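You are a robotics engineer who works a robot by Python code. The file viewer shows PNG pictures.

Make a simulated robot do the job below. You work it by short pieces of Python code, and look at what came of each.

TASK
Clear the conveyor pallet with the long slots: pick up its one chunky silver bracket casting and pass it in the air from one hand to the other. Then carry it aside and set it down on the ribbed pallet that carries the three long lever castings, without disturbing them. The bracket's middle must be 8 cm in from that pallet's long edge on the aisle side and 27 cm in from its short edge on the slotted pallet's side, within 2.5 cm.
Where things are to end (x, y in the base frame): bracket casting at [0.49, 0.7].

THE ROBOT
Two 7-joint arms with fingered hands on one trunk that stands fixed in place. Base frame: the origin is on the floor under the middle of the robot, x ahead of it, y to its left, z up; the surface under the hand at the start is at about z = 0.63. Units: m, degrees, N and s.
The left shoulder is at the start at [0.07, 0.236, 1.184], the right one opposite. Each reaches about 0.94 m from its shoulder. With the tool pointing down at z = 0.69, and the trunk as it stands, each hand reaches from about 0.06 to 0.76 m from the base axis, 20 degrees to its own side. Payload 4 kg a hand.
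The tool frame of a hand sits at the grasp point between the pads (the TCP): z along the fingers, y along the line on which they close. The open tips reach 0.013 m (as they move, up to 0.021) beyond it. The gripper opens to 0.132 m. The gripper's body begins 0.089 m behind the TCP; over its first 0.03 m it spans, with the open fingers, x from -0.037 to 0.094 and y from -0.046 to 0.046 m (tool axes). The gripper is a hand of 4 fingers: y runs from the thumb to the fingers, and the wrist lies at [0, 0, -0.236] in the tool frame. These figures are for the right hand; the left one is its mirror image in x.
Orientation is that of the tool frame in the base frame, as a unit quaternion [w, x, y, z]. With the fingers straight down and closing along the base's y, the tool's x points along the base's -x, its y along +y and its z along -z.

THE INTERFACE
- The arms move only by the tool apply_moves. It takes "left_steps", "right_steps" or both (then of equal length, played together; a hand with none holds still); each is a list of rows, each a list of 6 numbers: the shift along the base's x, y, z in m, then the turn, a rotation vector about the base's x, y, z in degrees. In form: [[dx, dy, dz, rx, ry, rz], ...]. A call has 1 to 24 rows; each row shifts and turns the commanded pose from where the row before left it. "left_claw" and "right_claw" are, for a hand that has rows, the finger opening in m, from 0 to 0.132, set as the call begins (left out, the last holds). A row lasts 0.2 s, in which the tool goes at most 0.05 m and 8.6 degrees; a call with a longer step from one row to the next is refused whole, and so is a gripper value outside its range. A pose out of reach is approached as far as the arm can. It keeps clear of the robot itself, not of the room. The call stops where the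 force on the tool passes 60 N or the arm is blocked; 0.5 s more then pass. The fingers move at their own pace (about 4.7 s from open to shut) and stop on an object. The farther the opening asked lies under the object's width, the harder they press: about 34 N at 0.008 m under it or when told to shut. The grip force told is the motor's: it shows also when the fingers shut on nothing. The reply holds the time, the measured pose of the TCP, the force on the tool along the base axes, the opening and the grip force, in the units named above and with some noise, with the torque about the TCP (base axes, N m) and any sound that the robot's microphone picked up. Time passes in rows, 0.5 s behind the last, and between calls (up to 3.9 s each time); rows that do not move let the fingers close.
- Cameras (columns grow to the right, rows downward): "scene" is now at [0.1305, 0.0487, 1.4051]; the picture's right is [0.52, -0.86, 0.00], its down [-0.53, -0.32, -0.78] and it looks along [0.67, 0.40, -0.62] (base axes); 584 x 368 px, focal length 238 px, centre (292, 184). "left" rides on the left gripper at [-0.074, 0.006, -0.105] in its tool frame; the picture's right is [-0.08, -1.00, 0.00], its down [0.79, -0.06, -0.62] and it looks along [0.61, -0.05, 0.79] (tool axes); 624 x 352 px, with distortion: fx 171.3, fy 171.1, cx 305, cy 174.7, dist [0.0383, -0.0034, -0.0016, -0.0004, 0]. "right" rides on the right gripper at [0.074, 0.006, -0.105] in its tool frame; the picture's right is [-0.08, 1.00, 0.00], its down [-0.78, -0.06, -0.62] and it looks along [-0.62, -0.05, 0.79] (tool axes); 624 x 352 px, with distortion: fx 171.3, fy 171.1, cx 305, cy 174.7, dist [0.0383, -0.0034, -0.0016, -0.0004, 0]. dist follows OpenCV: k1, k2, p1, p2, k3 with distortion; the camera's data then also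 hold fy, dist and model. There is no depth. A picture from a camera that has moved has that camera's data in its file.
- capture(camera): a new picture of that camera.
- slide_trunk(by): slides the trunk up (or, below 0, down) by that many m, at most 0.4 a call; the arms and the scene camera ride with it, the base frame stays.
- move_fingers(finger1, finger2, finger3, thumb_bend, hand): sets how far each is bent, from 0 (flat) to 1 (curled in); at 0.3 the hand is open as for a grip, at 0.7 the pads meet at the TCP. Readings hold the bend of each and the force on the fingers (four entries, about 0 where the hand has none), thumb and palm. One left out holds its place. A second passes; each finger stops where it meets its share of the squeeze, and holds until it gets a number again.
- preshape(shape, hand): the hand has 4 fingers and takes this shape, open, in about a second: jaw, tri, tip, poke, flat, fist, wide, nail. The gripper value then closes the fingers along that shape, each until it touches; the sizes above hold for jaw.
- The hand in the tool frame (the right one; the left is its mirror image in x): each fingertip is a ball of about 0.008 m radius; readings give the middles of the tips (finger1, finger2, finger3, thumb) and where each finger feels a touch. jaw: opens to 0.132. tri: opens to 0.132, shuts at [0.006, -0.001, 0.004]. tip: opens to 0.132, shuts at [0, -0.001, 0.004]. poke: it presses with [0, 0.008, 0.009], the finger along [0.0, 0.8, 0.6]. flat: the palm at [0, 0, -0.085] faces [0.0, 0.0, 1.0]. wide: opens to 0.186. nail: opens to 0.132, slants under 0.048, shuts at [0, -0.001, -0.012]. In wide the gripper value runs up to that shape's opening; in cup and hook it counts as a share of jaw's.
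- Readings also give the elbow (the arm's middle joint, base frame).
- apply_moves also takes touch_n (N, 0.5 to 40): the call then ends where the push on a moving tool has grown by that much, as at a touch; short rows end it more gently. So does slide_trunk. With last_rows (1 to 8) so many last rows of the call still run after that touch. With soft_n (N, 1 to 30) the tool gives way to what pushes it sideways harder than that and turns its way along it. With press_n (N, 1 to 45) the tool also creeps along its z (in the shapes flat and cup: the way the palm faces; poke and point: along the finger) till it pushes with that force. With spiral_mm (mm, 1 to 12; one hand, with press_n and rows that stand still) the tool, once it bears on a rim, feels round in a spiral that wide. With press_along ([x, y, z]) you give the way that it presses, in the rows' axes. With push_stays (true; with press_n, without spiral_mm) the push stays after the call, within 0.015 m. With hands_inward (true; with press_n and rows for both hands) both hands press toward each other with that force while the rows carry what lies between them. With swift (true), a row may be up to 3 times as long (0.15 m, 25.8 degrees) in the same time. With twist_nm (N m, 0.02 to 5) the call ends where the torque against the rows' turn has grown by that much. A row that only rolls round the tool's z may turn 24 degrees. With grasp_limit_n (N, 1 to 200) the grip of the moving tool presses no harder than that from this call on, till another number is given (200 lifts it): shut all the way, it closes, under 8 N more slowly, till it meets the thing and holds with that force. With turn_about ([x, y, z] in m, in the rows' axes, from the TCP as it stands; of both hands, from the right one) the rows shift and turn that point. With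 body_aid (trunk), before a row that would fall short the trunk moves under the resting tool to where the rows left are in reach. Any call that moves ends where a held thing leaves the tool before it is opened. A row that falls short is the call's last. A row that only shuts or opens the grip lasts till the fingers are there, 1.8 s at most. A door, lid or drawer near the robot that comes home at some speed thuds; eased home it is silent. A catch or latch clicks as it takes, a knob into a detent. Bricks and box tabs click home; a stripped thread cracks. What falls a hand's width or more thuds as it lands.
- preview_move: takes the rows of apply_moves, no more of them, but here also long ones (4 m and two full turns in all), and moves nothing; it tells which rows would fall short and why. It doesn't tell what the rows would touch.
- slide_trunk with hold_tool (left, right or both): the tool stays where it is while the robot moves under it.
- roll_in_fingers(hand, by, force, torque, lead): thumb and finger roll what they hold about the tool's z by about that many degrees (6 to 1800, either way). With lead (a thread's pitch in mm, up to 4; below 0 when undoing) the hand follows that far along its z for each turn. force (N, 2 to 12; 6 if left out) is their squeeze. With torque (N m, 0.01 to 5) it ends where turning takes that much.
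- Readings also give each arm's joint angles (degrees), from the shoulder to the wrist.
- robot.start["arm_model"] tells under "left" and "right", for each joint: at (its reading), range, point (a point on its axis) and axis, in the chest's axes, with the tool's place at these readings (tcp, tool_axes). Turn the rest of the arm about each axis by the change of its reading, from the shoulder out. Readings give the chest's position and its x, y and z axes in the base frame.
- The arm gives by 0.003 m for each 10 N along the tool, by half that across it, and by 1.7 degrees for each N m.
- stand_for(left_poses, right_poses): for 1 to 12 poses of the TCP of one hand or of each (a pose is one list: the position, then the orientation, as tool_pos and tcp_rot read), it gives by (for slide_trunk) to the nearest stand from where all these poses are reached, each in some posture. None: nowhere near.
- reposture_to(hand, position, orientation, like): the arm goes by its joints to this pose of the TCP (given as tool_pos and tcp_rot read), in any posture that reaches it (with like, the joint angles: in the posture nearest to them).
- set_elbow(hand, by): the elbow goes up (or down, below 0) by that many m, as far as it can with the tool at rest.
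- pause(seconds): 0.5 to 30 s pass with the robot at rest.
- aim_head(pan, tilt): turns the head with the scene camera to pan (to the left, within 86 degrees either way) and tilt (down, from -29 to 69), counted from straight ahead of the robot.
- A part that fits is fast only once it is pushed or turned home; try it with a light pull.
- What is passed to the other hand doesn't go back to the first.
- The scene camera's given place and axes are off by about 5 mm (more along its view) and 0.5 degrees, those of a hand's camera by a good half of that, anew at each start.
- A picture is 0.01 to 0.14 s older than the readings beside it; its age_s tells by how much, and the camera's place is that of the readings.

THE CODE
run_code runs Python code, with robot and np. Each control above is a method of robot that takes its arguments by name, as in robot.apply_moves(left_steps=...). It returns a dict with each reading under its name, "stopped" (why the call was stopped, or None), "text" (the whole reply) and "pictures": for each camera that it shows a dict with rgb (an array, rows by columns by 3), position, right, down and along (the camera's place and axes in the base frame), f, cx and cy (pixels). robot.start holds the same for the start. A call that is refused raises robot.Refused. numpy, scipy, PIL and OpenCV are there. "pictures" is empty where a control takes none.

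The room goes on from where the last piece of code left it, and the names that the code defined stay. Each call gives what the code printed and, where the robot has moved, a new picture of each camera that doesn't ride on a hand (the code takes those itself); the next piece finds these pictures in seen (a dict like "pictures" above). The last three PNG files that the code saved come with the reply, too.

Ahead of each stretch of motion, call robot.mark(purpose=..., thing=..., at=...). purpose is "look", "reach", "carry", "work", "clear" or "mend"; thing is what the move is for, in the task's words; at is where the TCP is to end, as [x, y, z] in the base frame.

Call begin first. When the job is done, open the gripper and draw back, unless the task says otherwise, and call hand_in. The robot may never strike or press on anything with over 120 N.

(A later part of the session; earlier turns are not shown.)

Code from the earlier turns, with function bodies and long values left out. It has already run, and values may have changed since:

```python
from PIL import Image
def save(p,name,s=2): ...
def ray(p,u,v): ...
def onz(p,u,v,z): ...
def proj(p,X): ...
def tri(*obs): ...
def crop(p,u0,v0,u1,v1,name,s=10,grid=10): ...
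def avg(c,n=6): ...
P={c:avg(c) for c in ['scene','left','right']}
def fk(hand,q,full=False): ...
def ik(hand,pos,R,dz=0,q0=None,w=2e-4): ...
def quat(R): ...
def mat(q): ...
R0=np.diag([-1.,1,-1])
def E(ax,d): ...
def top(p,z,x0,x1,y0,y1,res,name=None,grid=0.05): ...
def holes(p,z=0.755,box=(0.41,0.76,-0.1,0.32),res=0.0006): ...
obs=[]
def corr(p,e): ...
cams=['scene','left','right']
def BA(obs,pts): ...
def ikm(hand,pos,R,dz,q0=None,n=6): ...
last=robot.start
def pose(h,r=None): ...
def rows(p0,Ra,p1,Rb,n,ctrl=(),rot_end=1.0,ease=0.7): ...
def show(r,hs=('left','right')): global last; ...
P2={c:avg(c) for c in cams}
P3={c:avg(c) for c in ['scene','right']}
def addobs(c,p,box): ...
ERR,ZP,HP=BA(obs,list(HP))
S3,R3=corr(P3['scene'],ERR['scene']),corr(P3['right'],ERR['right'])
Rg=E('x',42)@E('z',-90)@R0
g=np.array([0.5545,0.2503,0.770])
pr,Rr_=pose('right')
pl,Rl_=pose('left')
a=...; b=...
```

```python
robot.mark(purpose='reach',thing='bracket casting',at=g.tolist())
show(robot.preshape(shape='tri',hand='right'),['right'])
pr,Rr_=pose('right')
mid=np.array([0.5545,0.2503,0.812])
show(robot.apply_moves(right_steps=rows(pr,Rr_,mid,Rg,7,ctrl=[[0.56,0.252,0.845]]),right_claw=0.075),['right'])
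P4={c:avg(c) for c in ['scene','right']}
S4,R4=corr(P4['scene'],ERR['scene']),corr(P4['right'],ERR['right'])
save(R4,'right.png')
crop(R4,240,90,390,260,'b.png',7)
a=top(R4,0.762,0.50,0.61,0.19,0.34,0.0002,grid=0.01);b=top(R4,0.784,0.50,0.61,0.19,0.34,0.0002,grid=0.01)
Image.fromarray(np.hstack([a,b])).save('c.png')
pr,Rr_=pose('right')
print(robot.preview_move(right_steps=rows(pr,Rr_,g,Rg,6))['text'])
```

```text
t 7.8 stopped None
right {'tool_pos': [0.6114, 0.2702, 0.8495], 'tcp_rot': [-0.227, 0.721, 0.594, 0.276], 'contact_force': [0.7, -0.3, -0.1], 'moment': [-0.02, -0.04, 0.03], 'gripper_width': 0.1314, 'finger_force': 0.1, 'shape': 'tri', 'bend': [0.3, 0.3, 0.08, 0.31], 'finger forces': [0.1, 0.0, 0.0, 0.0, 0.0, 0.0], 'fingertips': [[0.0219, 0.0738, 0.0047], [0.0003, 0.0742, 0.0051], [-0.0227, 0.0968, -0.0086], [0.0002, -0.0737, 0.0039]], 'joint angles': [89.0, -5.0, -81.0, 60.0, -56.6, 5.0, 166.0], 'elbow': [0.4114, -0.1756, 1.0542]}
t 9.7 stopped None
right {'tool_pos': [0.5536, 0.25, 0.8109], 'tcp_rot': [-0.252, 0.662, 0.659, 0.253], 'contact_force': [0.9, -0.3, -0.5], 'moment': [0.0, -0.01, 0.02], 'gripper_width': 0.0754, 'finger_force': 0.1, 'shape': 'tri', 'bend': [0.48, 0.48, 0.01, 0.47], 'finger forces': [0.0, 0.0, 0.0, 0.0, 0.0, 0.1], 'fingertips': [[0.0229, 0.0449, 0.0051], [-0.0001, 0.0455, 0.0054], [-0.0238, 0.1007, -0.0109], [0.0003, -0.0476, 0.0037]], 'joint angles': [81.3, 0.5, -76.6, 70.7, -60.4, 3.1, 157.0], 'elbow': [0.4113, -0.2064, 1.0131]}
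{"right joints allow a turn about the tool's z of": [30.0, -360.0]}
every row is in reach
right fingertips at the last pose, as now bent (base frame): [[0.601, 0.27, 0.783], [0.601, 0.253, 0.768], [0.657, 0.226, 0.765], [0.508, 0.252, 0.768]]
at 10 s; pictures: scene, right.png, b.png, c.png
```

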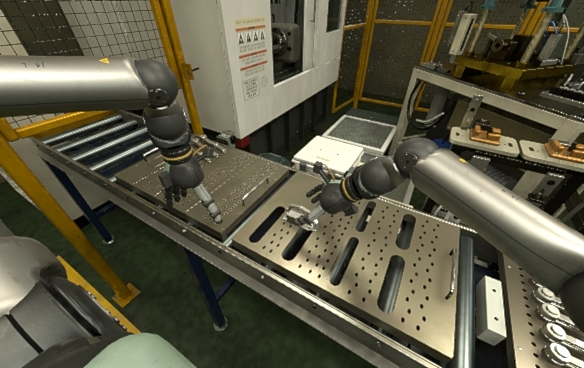

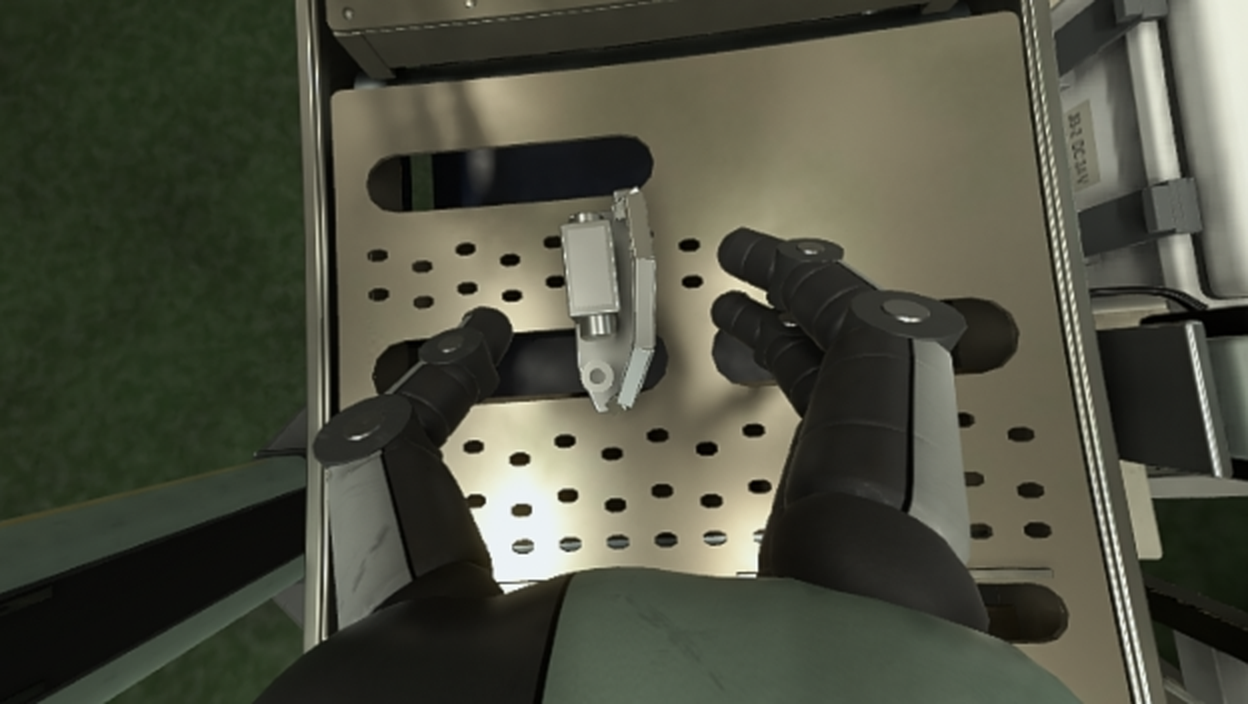

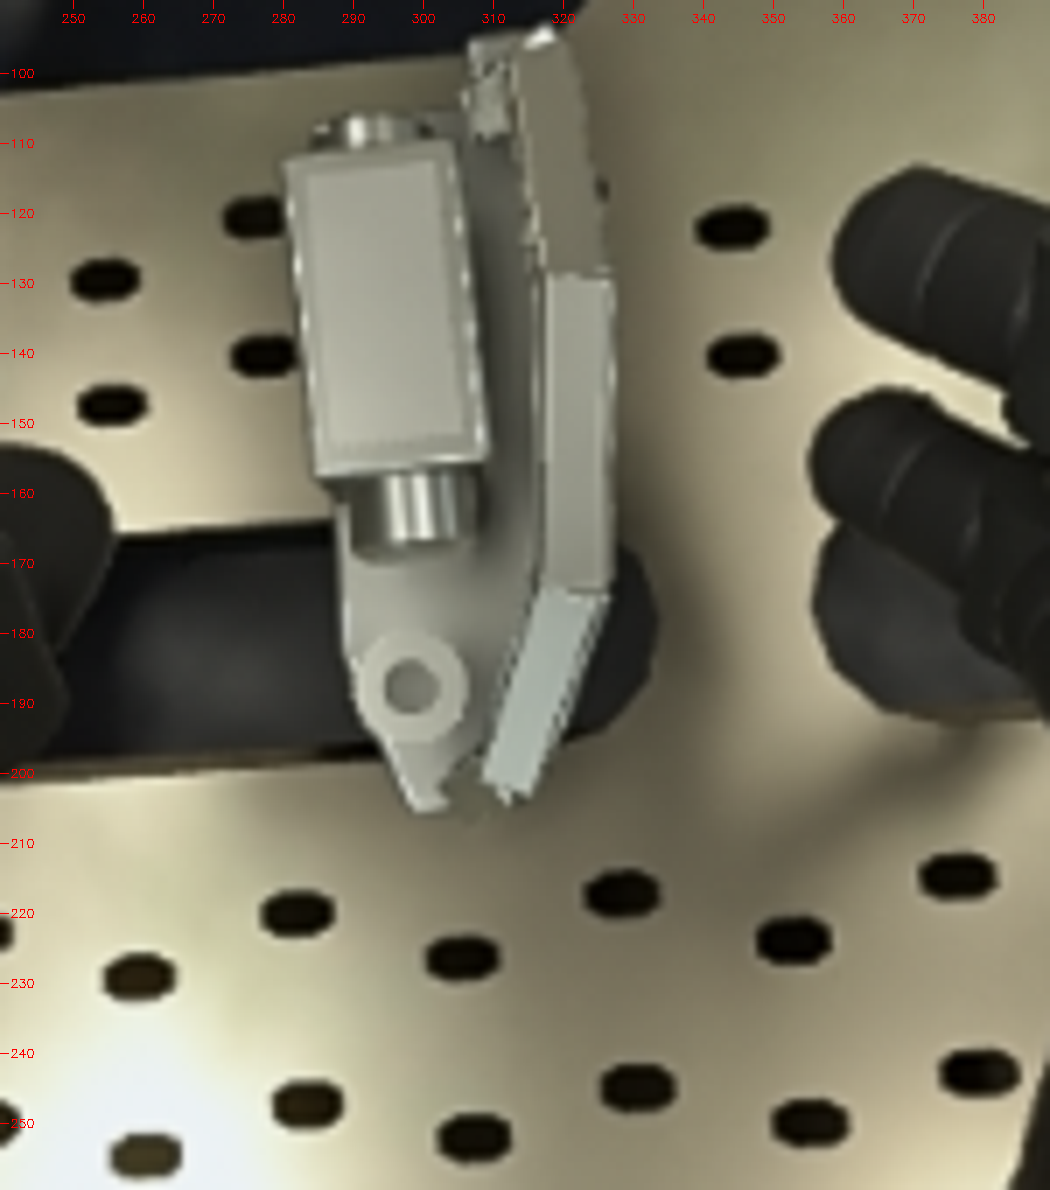

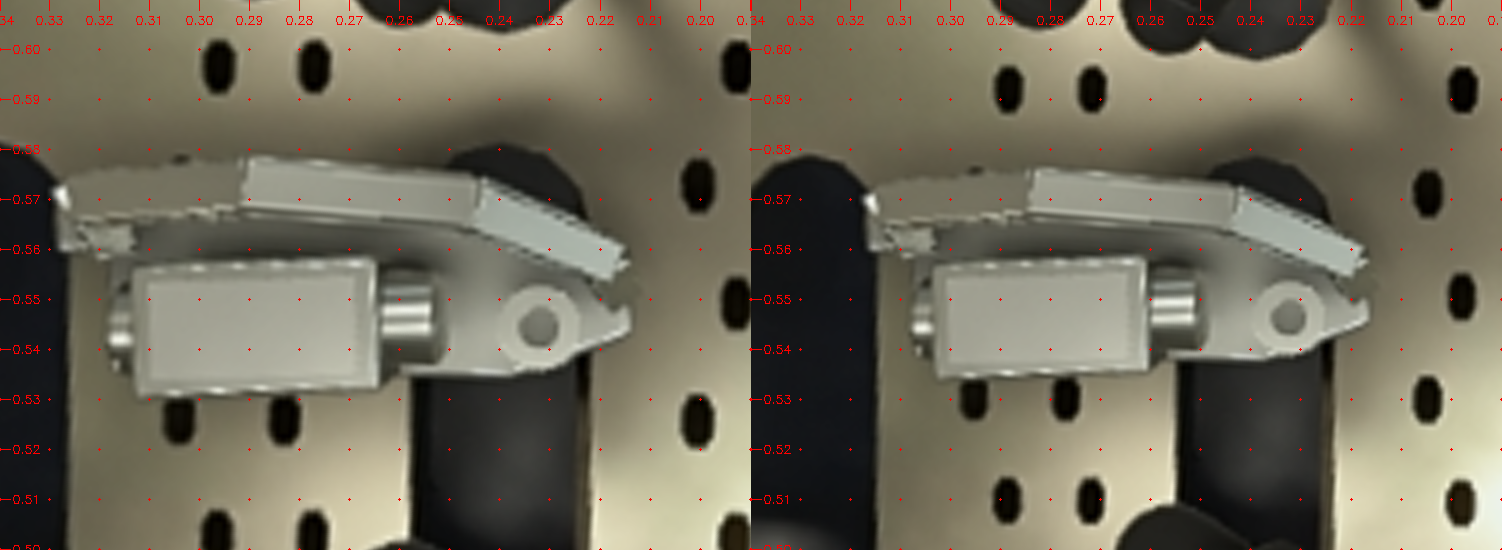

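```python
Rg=E('x',41)@E('z',-90)@R0
g=np.array([0.5545,0.251,0.771])
pr,Rr_=pose('right')
r=robot.apply_moves(right_steps=rows(pr,Rr_,g,Rg,6),right_claw=0.055,touch_n=4); show(r,['right'])
if not r['stopped']:
    show(robot.apply_moves(right_steps=[[0]*6],right_claw=0.0,grasp_limit_n=20),['right'])
P5={c:avg(c) for c in ['scene','right']}
S5,R5=corr(P5['scene'],ERR['scene']),corr(P5['right'],ERR['right'])
crop(R5,220,60,410,240,'b.png',6)
crop(S5,262,182,352,252,'a.png',12)
```

```text
t 11.8 stopped None
right {'tool_pos': [0.5545, 0.2501, 0.7713], 'tcp_rot': [-0.25, 0.659, 0.664, 0.249], 'contact_force': [-0.5, 0.3, -0.3], 'moment': [-0.03, 0.0, 0.01], 'gripper_width': 0.0541, 'finger_force': 0.1, 'shape': 'tri', 'bend': [0.54, 0.54, 0.02, 0.54], 'finger forces': [0.1, 0.0, 0.1, 0.0, 0.0, 0.0], 'fingertips': [[0.0236, 0.0352, 0.0045], [0.0006, 0.035, 0.0052], [-0.0229, 0.1015, -0.01], [0.0002, -0.0369, 0.0041]], 'joint angles': [78.2, -0.2, -78.7, 68.3, -58.2, 2.5, 153.2], 'elbow': [0.4147, -0.2025, 0.9916]}
{"right joints allow a turn about the tool's z of": [40.0, -360.0]}
t 14.3 stopped None
right {'tool_pos': [0.5547, 0.2509, 0.7722], 'tcp_rot': [-0.249, 0.659, 0.664, 0.25], 'contact_force': [-0.2, 1.2, 0.2], 'mean force': [0.04, -0.1, 0.68], 'moment': [0.0, -0.06, -0.01], 'gripper_width': 0.0257, 'finger_force': 13.8, 'shape': 'tri', 'bend': [0.64, 0.64, 0.17, 0.61], 'finger forces': [5.3, 11.1, 0.0, 0.1, 14.8, 0.1], 'fingertips': [[0.0224, 0.0175, 0.0045], [0.0004, 0.0171, 0.0047], [-0.0232, 0.0882, -0.0013], [-0.0001, -0.0235, 0.0031]], 'touch': [[0.0264, 0.0165, -0.0007], [-0.0033, 0.0153, 0.0125], None, [0.0018, -0.0188, 0.0027]], 'joint angles': [78.2, -0.1, -78.6, 68.6, -58.2, 2.3, 153.3], 'elbow': [0.4099, -0.204, 0.9885]}
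{"right joints allow a turn about the tool's z of": [40.0, -360.0]}
at 14 s; pictures: scene, b.png, a.png
```

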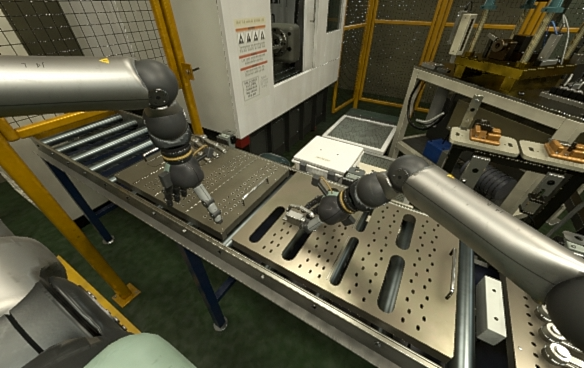

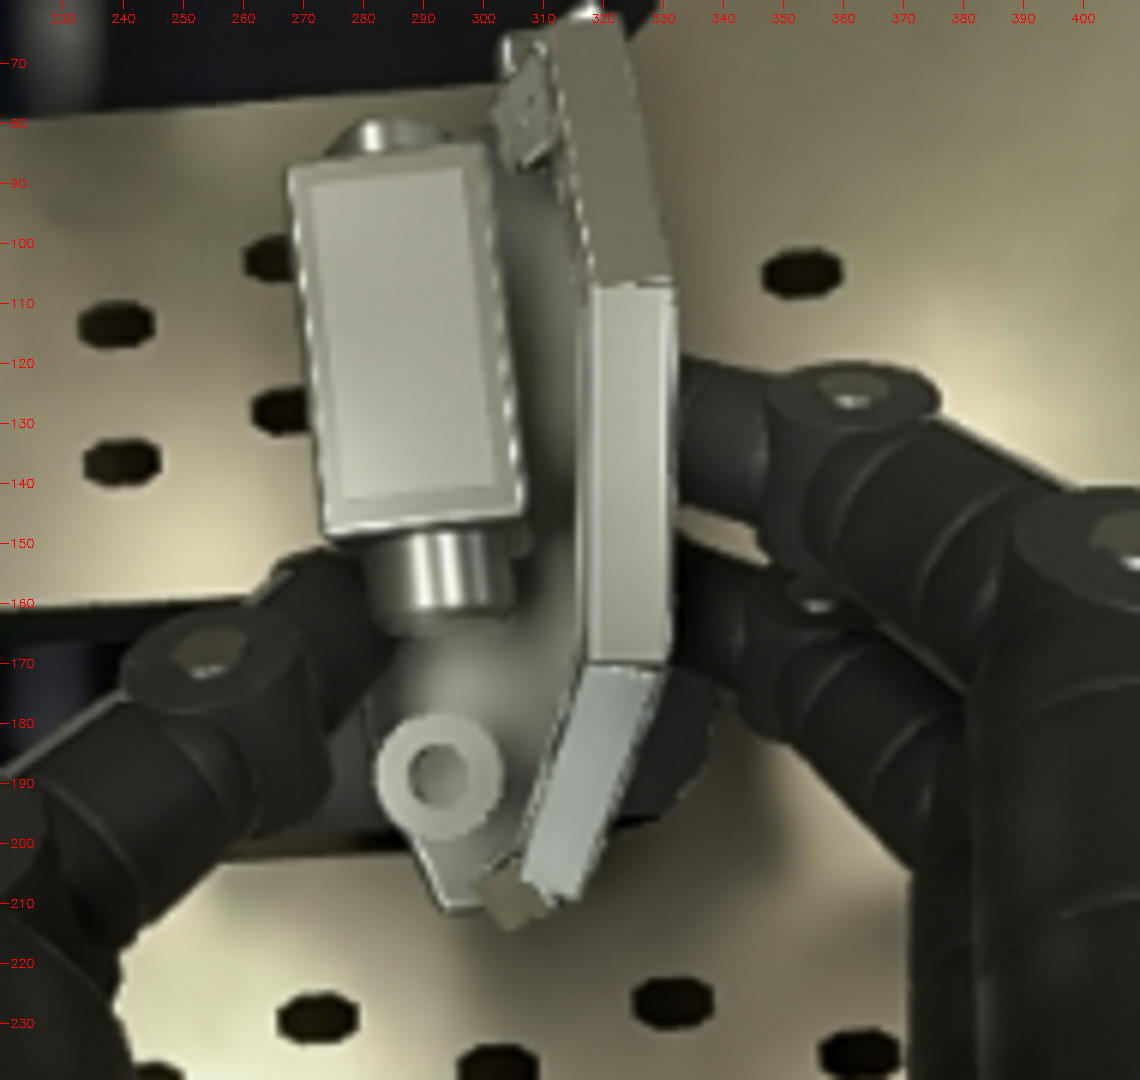

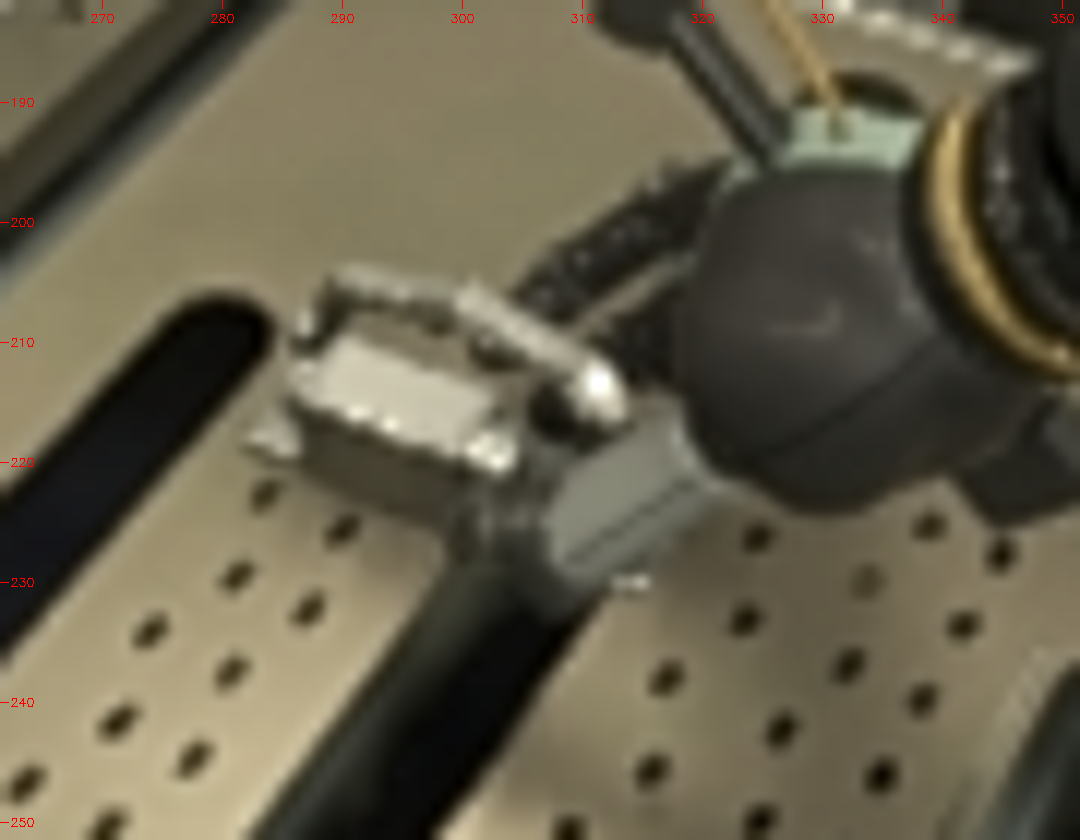

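```python
G_pose=pose('right')
S1=corr(P['scene'],ERR['scene'])
crop(S1,350,110,470,230,'a.png',8)
crop(S3,285,115,405,215,'b.png',9)
crop(S5,285,150,405,245,'c.png',9)
```

```text
at 14 s; pictures: a.png, b.png, c.png
```

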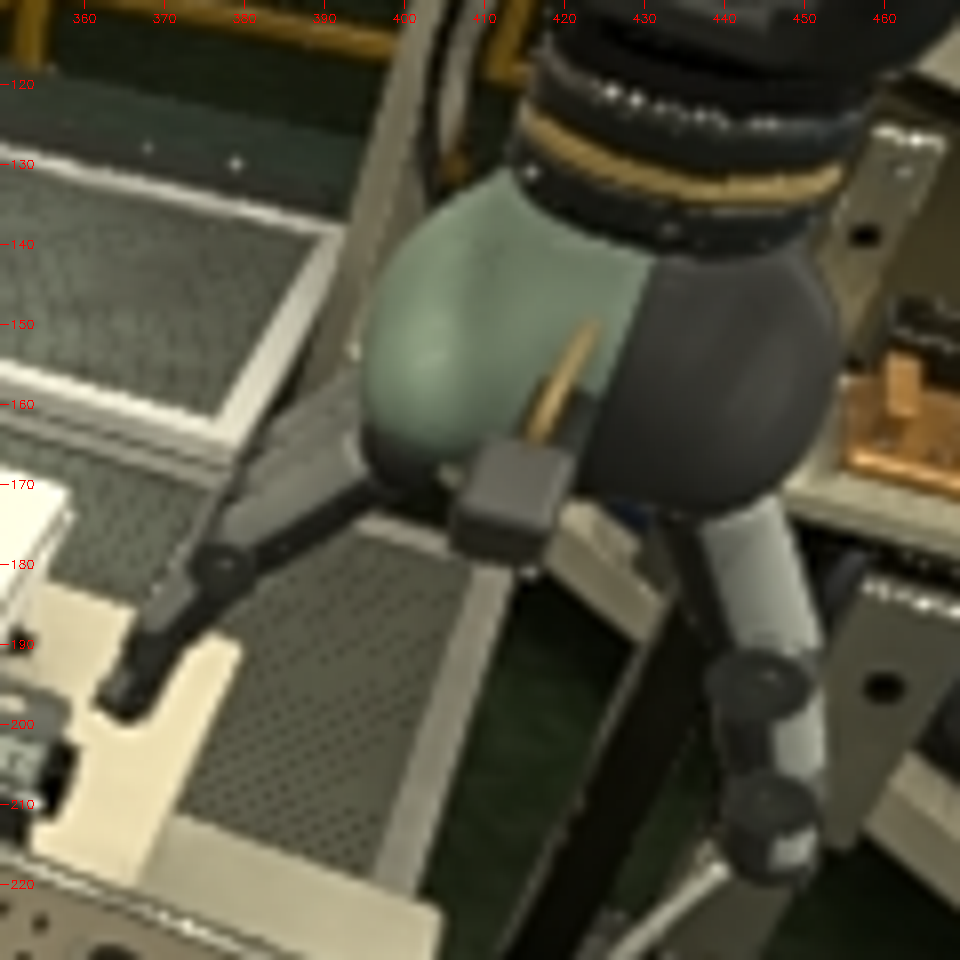

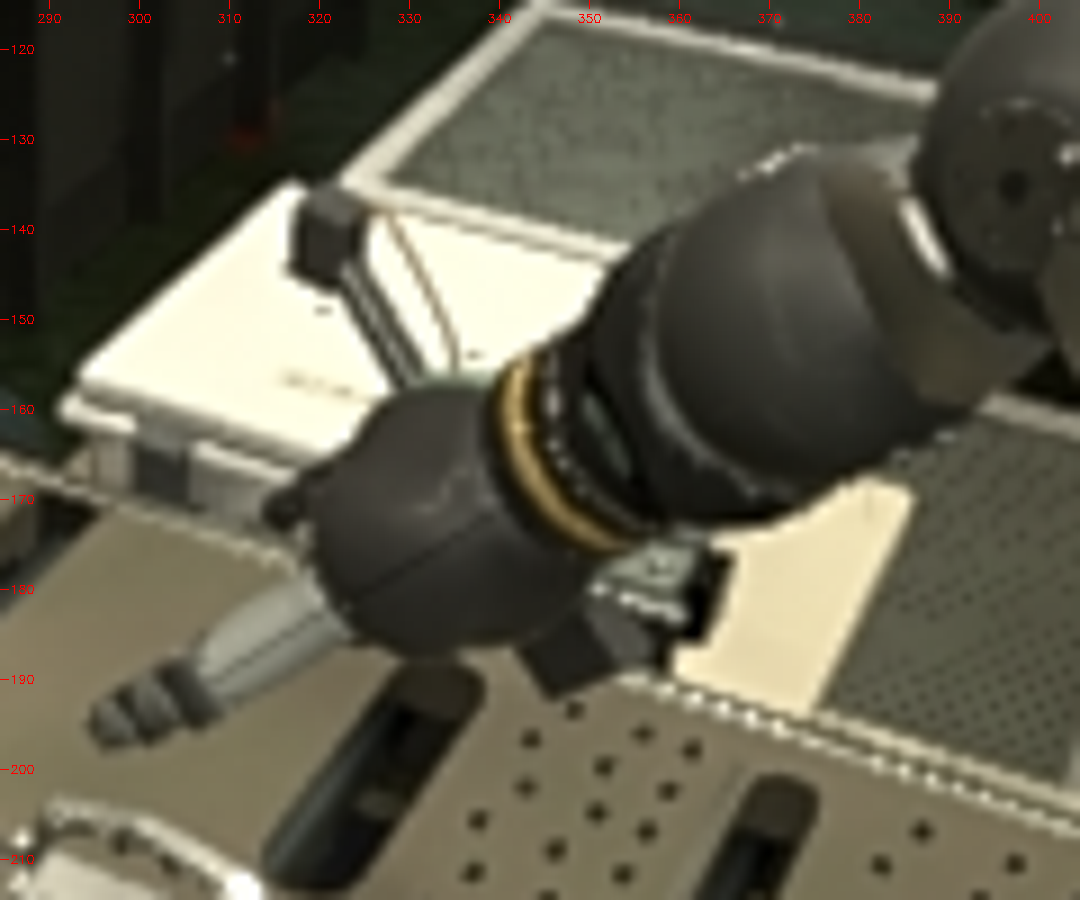

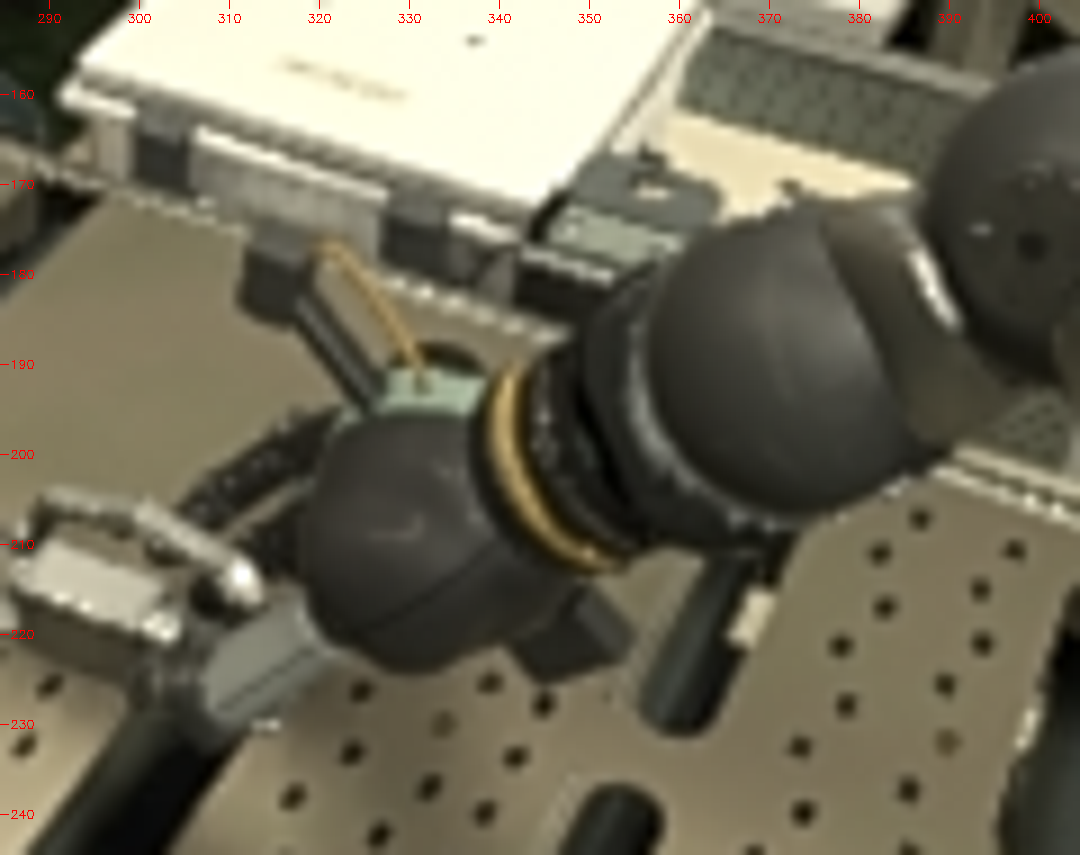

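```python
def intool(p,pos,R,mirror=False):
    q=dict(p); M=np.diag([-1,1,1]) if mirror else np.eye(3)
    q['position']=M@R.T@(p['position']-pos)
    for k in ['right','down','along']: q[k]=M@R.T@p[k]
    return q
T3=intool(S3,np.array([0.6118,0.2701,0.8497]),mat([-0.226,0.721,0.593,0.276]))
TL=intool(S1,*pose('left',robot.start),mirror=True)
def ony(p,u,v,y):
    o,d=ray(p,u,v); return o+d*(y-o[1])/d[1]
for uv in [(342,186),(346,192),(357,187),(351,181),(317,143),(318,136),(324,135),(327,138)]: print(uv,[ony(T3,*uv,y) for y in (-0.02,0,0.02)])
for uv in [(158,174),(166,188),(171,185),(164,170)]: print('L',uv,[ony(TL,*uv,y) for y in (-0.02,0,0.02)])
```

```text
(342, 186) [array([-0.0353, -0.02  , -0.1193]), array([-0.0395,  0.    , -0.0996]), array([-0.0438,  0.02  , -0.0799])]
(346, 192) [array([-0.0525, -0.02  , -0.1193]), array([-0.0576,  0.    , -0.0997]), array([-0.0626,  0.02  , -0.08  ])]
(357, 187) [array([-0.0514, -0.02  , -0.1564]), array([-0.0564,  0.    , -0.1386]), array([-0.0614,  0.02  , -0.1207])]
(351, 181) [array([-0.0333, -0.02  , -0.1514]), array([-0.0374,  0.    , -0.1333]), array([-0.0415,  0.02  , -0.1152])]
(317, 143) [array([ 0.0818, -0.02  , -0.1286]), array([ 0.0833,  0.    , -0.1094]), array([ 0.0849,  0.02  , -0.0902])]
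(318, 136) [array([ 0.0931, -0.02  , -0.1432]), array([ 0.0952,  0.    , -0.1247]), array([ 0.0973,  0.02  , -0.1062])]
(324, 135) [array([ 0.0865, -0.02  , -0.1596]), array([ 0.0882,  0.    , -0.142 ]), array([ 0.09  ,  0.02  , -0.1243])]
(327, 138) [array([ 0.0772, -0.02  , -0.1621]), array([ 0.0785,  0.    , -0.1445]), array([ 0.0798,  0.02  , -0.127 ])]
L (158, 174) [array([-0.0614, -0.02  , -0.1509]), array([-0.0521,  0.    , -0.1378]), array([-0.0429,  0.02  , -0.1246])]
L (166, 188) [array([-0.0576, -0.02  , -0.1133]), array([-0.0482,  0.    , -0.0984]), array([-0.0387,  0.02  , -0.0834])]
L (171, 185) [array([-0.0457, -0.02  , -0.1131]), array([-0.0357,  0.    , -0.0981]), array([-0.0257,  0.02  , -0.0831])]
L (164, 170) [array([-0.0477, -0.02  , -0.1521]), array([-0.0377, -0.    , -0.139 ]), array([-0.0278,  0.02  , -0.1259])]
at 14 s; pictures: none, as the robot has not moved
```

```python
pr,Rr_=pose('right'); pl,Rl_=pose('left')
hp=np.array([0.555,0.21,0.872])
Rl=E('x',-20)@E('z',90)@R0
lg=hp+(np.array([0.552,0.294,0.772])-G_pose[0])-0.004*Rl[:,2]
lpre=lg-0.07*Rl[:,2]+[0,0.008,0]
a=rows(pr,Rr_,hp,Rg,18,ctrl=[pr+[0,0,0.075]])
b=rows(pl,Rl_,lpre,Rl,18,ctrl=[[0.46,0.41,0.965]],rot_end=0.9)
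pv=robot.preview_move(right_steps=a,left_steps=b)['text']; print(pv,lg,lpre)
if pv.startswith('every row'):
    robot.mark(purpose='carry',thing='bracket casting',at=hp.tolist())
    show(robot.apply_moves(right_steps=a,left_steps=b,left_claw=0.07))
P6={c:avg(c) for c in cams}
S6,L6,R6=[corr(P6[c],ERR[c]) for c in cams]
save(R6,'right.png');save(L6,'left.png')
crop(S6,220,60,420,220,'a.png',6)
```

```text
every row is in reach
left fingertips at the last pose, as now bent (base frame): [[0.476, 0.306, 0.929], [0.476, 0.285, 0.937], [0.476, 0.263, 0.944], [0.626, 0.285, 0.937]]
right fingertips at the last pose, as now bent (base frame): [[0.574, 0.229, 0.884], [0.573, 0.213, 0.868], [0.644, 0.191, 0.858], [0.532, 0.211, 0.87]] [0.5523 0.2545 0.8756] [0.5523 0.2864 0.9413]
t 19.1 stopped None
left {'tool_pos': [0.5509, 0.2867, 0.9401], 'tcp_rot': [-0.123, -0.696, 0.697, -0.12], 'contact_force': [0.4, 0.5, 0.4], 'moment': [0.04, 0.01, 0.01], 'gripper_width': 0.0709, 'finger_force': 0.0, 'shape': 'jaw', 'bend': [0.49, 0.49, 0.49, 0.48], 'finger forces': [0.0, 0.1, 0.1, 0.0, 0.0, 0.1], 'fingertips': [[-0.0223, 0.0425, 0.0055], [0.0004, 0.0434, 0.0048], [0.0232, 0.0433, 0.0048], [-0.0002, -0.0455, 0.0042]], 'joint angles': [-38.1, 135.3, 41.5, 93.2, -64.1, 48.4, -42.9], 'elbow': [0.2508, 0.4653, 1.2463]}
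right {'tool_pos': [0.5552, 0.2104, 0.8722], 'tcp_rot': [-0.247, 0.662, 0.662, 0.248], 'contact_force': [0.5, -0.2, -1.4], 'moment': [-0.05, -0.01, 0.01], 'gripper_width': 0.0249, 'finger_force': 19.8, 'shape': 'tri', 'bend': [0.65, 0.64, 0.27, 0.61], 'finger forces': [8.0, 12.9, 0.0, 0.1, 19.3, 0.1], 'fingertips': [[0.0232, 0.0176, 0.0052], [0.0002, 0.0172, 0.0062], [-0.0227, 0.0768, 0.0041], [-0.0001, -0.0235, 0.0031]], 'touch': [[0.0262, 0.0161, -0.0001], [-0.0043, 0.0163, 0.0128], None, [0.0024, -0.0196, 0.004]], 'joint angles': [86.4, 5.2, -72.5, 76.1, -67.1, 6.1, 160.7], 'elbow': [0.4185, -0.2375, 1.0397]}
{"left joints allow a turn about the tool's z of": [140.0, -220.0], "right joints allow a turn about the tool's z of": [20.0, -360.0]}
at 19 s; pictures: scene, right.png, left.png, a.png
```

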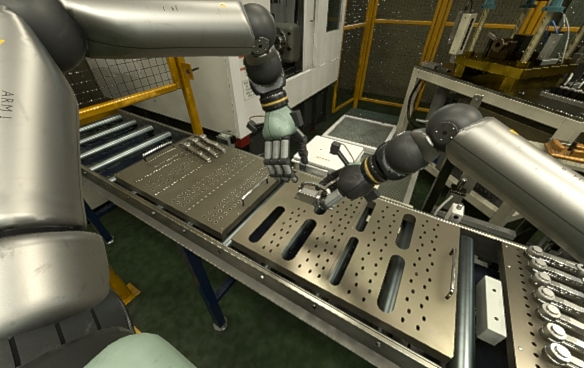

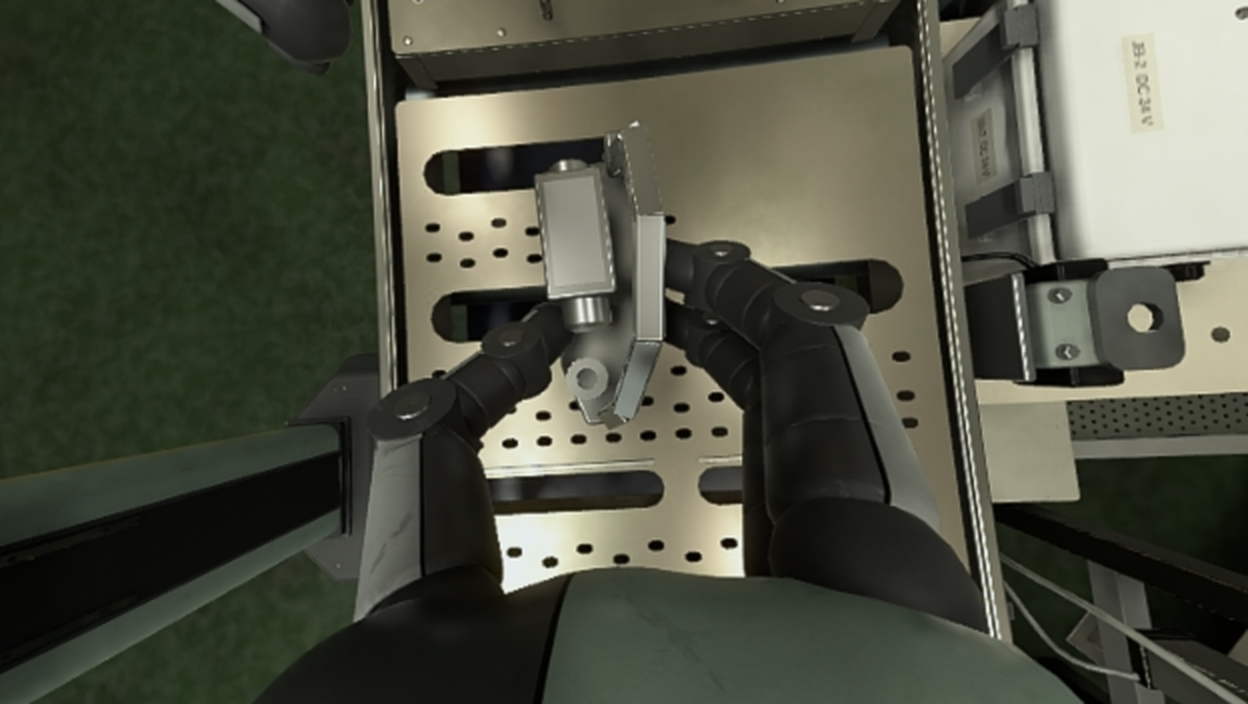

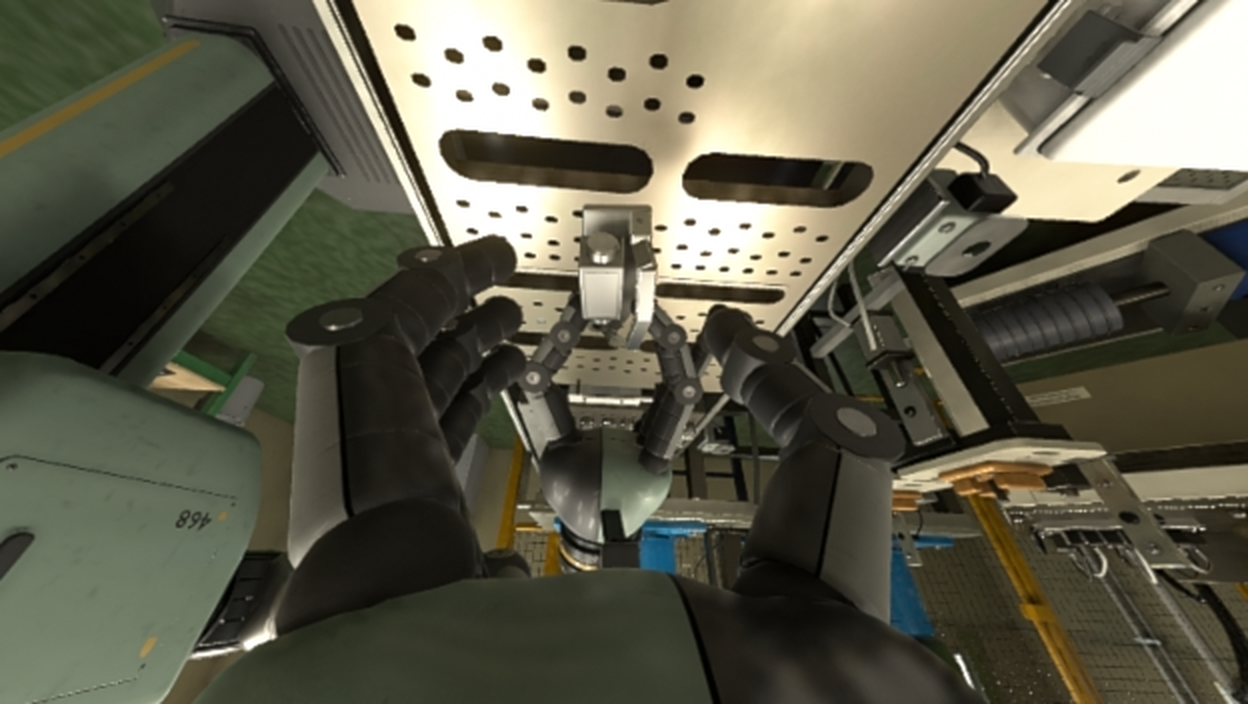

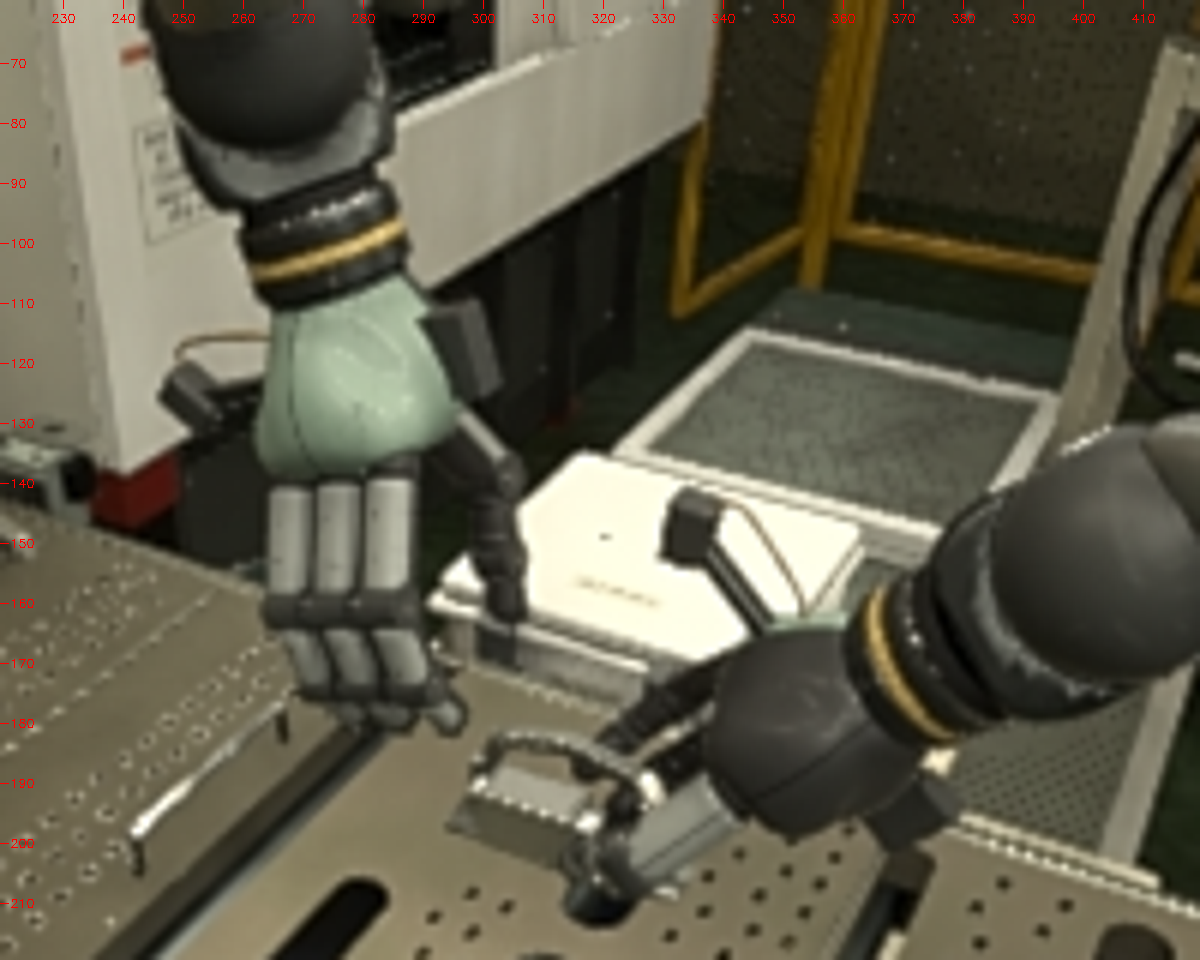

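```python
crop(L6,265,90,355,190,'a.png',11)
crop(R6,220,50,410,230,'b.png',6)
crop(S6,285,170,345,220,'c.png',16)
```

```text
at 19 s; pictures: a.png, b.png, c.png
```

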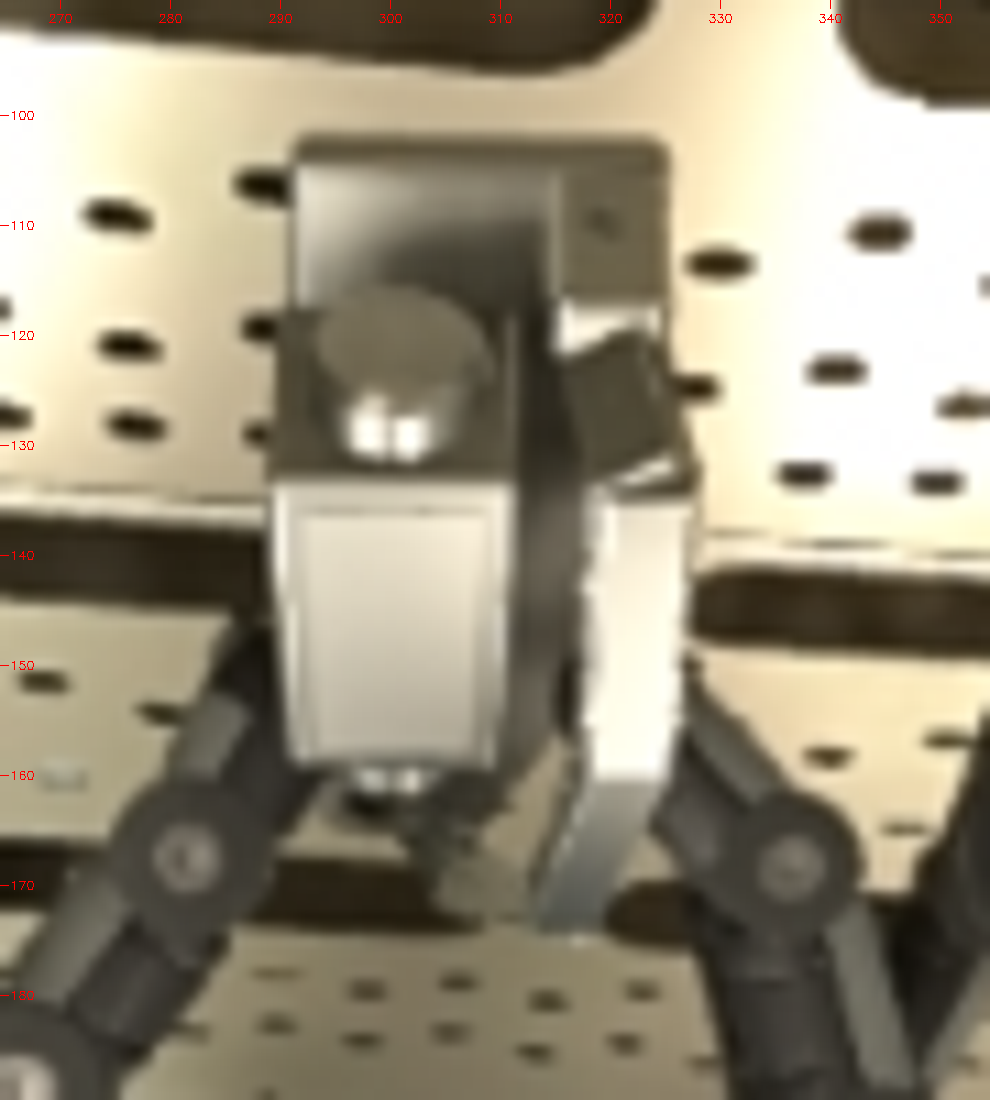

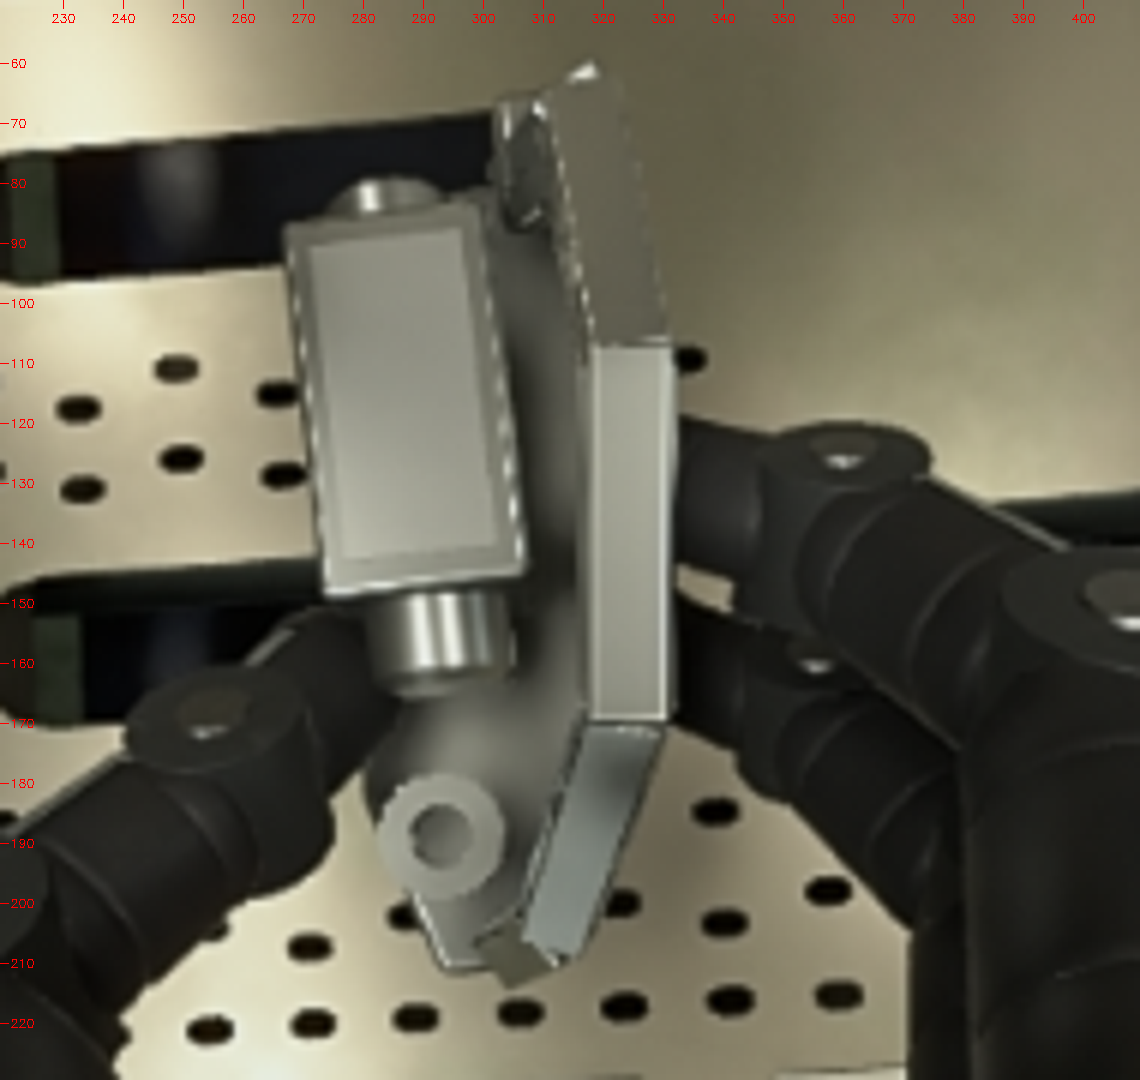

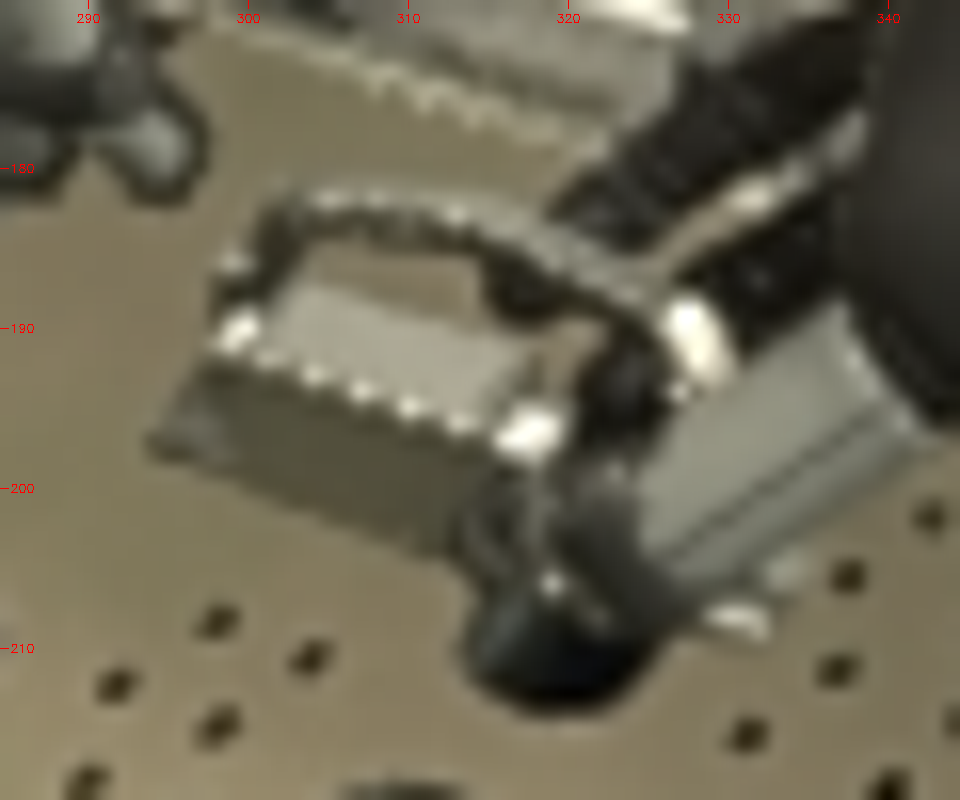

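```python
F=[('block near L',(289.3,133.5),(267.3,87)),('block far L',(311.3,133.7),(299.3,83.5)),('block near R',(291,159),(273.7,149)),('block far R',(309.5,159),(307,145)),('bar bend L out',(325.3,160.3),(331.5,106.7)),('bar bend L in',(318,160.3),(318,107)),('bar bend R out',(319.5,174.5),(331,169.5)),('bar end top',(325,132),(317,61))]
for nm,(l,r_) in {'corr':(L6,R6),'raw':(P6['left'],P6['right'])}.items():
    print(nm)
    for n,a,b in F: print(' ',n,tri((l,*a),(r_,*b)))
print('plate near corner top',tri((L6,291.5,104.5),(S6,293.5,196.5)))
for n,uv in [('plate top near',(291.5,104.5)),('plate bot near',(292,102)),('plate top far',(325,105)),('plate bot far',(325,102.6)),('post top',(320,117))]:
    print(n,[ony(L6,*uv,y) for y in (0.272,0.276,0.28)])
print('block bottom',ony(L6,290,118,0.262))
pr,Rr_=pose('right'); print((Rr_@np.array(last['right_fingertips']).T).T+pr); print([pr+Rr_@np.array(t) for t in last['right_touch'] if t])
```

```text
corr
  block near L (array([0.5325, 0.2647, 0.8847]), [0.0022, 0.0022])
  block far L (array([0.5549, 0.2654, 0.8839]), [0.0016, 0.0016])
  block near R (array([0.534 , 0.2223, 0.8849]), [0.0022, 0.0022])
  block far R (array([0.5569, 0.2233, 0.8842]), [0.0019, 0.0019])
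  bar bend L out (array([0.5731, 0.2411, 0.899 ]), [0.0016, 0.0016])
  bar bend L in (array([0.5651, 0.2414, 0.8997]), [0.0019, 0.0019])
  bar bend R out (array([0.5711, 0.2051, 0.8947]), [0.0012, 0.0012])
  bar end top (array([0.5675, 0.2747, 0.8902]), [0.0015, 0.0015])
raw
  block near L (array([0.5337, 0.264 , 0.8868]), [0.0, 0.0])
  block far L (array([0.5557, 0.2652, 0.886 ]), [0.0004, 0.0004])
  block near R (array([0.5357, 0.222 , 0.8872]), [0.0002, 0.0002])
  block far R (array([0.5581, 0.2234, 0.8863]), [0.0001, 0.0001])
  bar bend L out (array([0.574 , 0.2414, 0.9005]), [0.0002, 0.0002])
  bar bend L in (array([0.566 , 0.2415, 0.9013]), [0.0001, 0.0001])
  bar bend R out (array([0.5723, 0.2055, 0.8965]), [0.0007, 0.0007])
  bar end top (array([0.568 , 0.2747, 0.8921]), [0.0004, 0.0004])
plate near corner top (array([0.532 , 0.2805, 0.8614]), [0.0015, 0.0015])
plate top near [array([0.5299, 0.272 , 0.8475]), array([0.5303, 0.276 , 0.8532]), array([0.5308, 0.28  , 0.8588])]
plate bot near [array([0.5301, 0.272 , 0.8429]), array([0.5305, 0.276 , 0.8488]), array([0.531 , 0.28  , 0.8546])]
plate top far [array([0.5677, 0.272 , 0.8437]), array([0.5668, 0.276 , 0.8495]), array([0.566 , 0.28  , 0.8553])]
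plate bot far [array([0.5678, 0.272 , 0.8393]), array([0.567 , 0.276 , 0.8452]), array([0.5661, 0.28  , 0.8512])]
post top [array([0.5617, 0.272 , 0.8649]), array([0.5611, 0.276 , 0.87  ]), array([0.5605, 0.28  , 0.8751])]
block bottom [0.5289 0.262  0.8579]
[[0.5728 0.2313 0.8835]
 [0.5724 0.2146 0.8677]
 [0.632  0.1959 0.8543]
 [0.5317 0.2124 0.8698]]
[array([0.5713, 0.2301, 0.8895]), array([0.5715, 0.2155, 0.8597]), array([0.5356, 0.2148, 0.8707])]
at 19 s; pictures: none, as the robot has not moved
```

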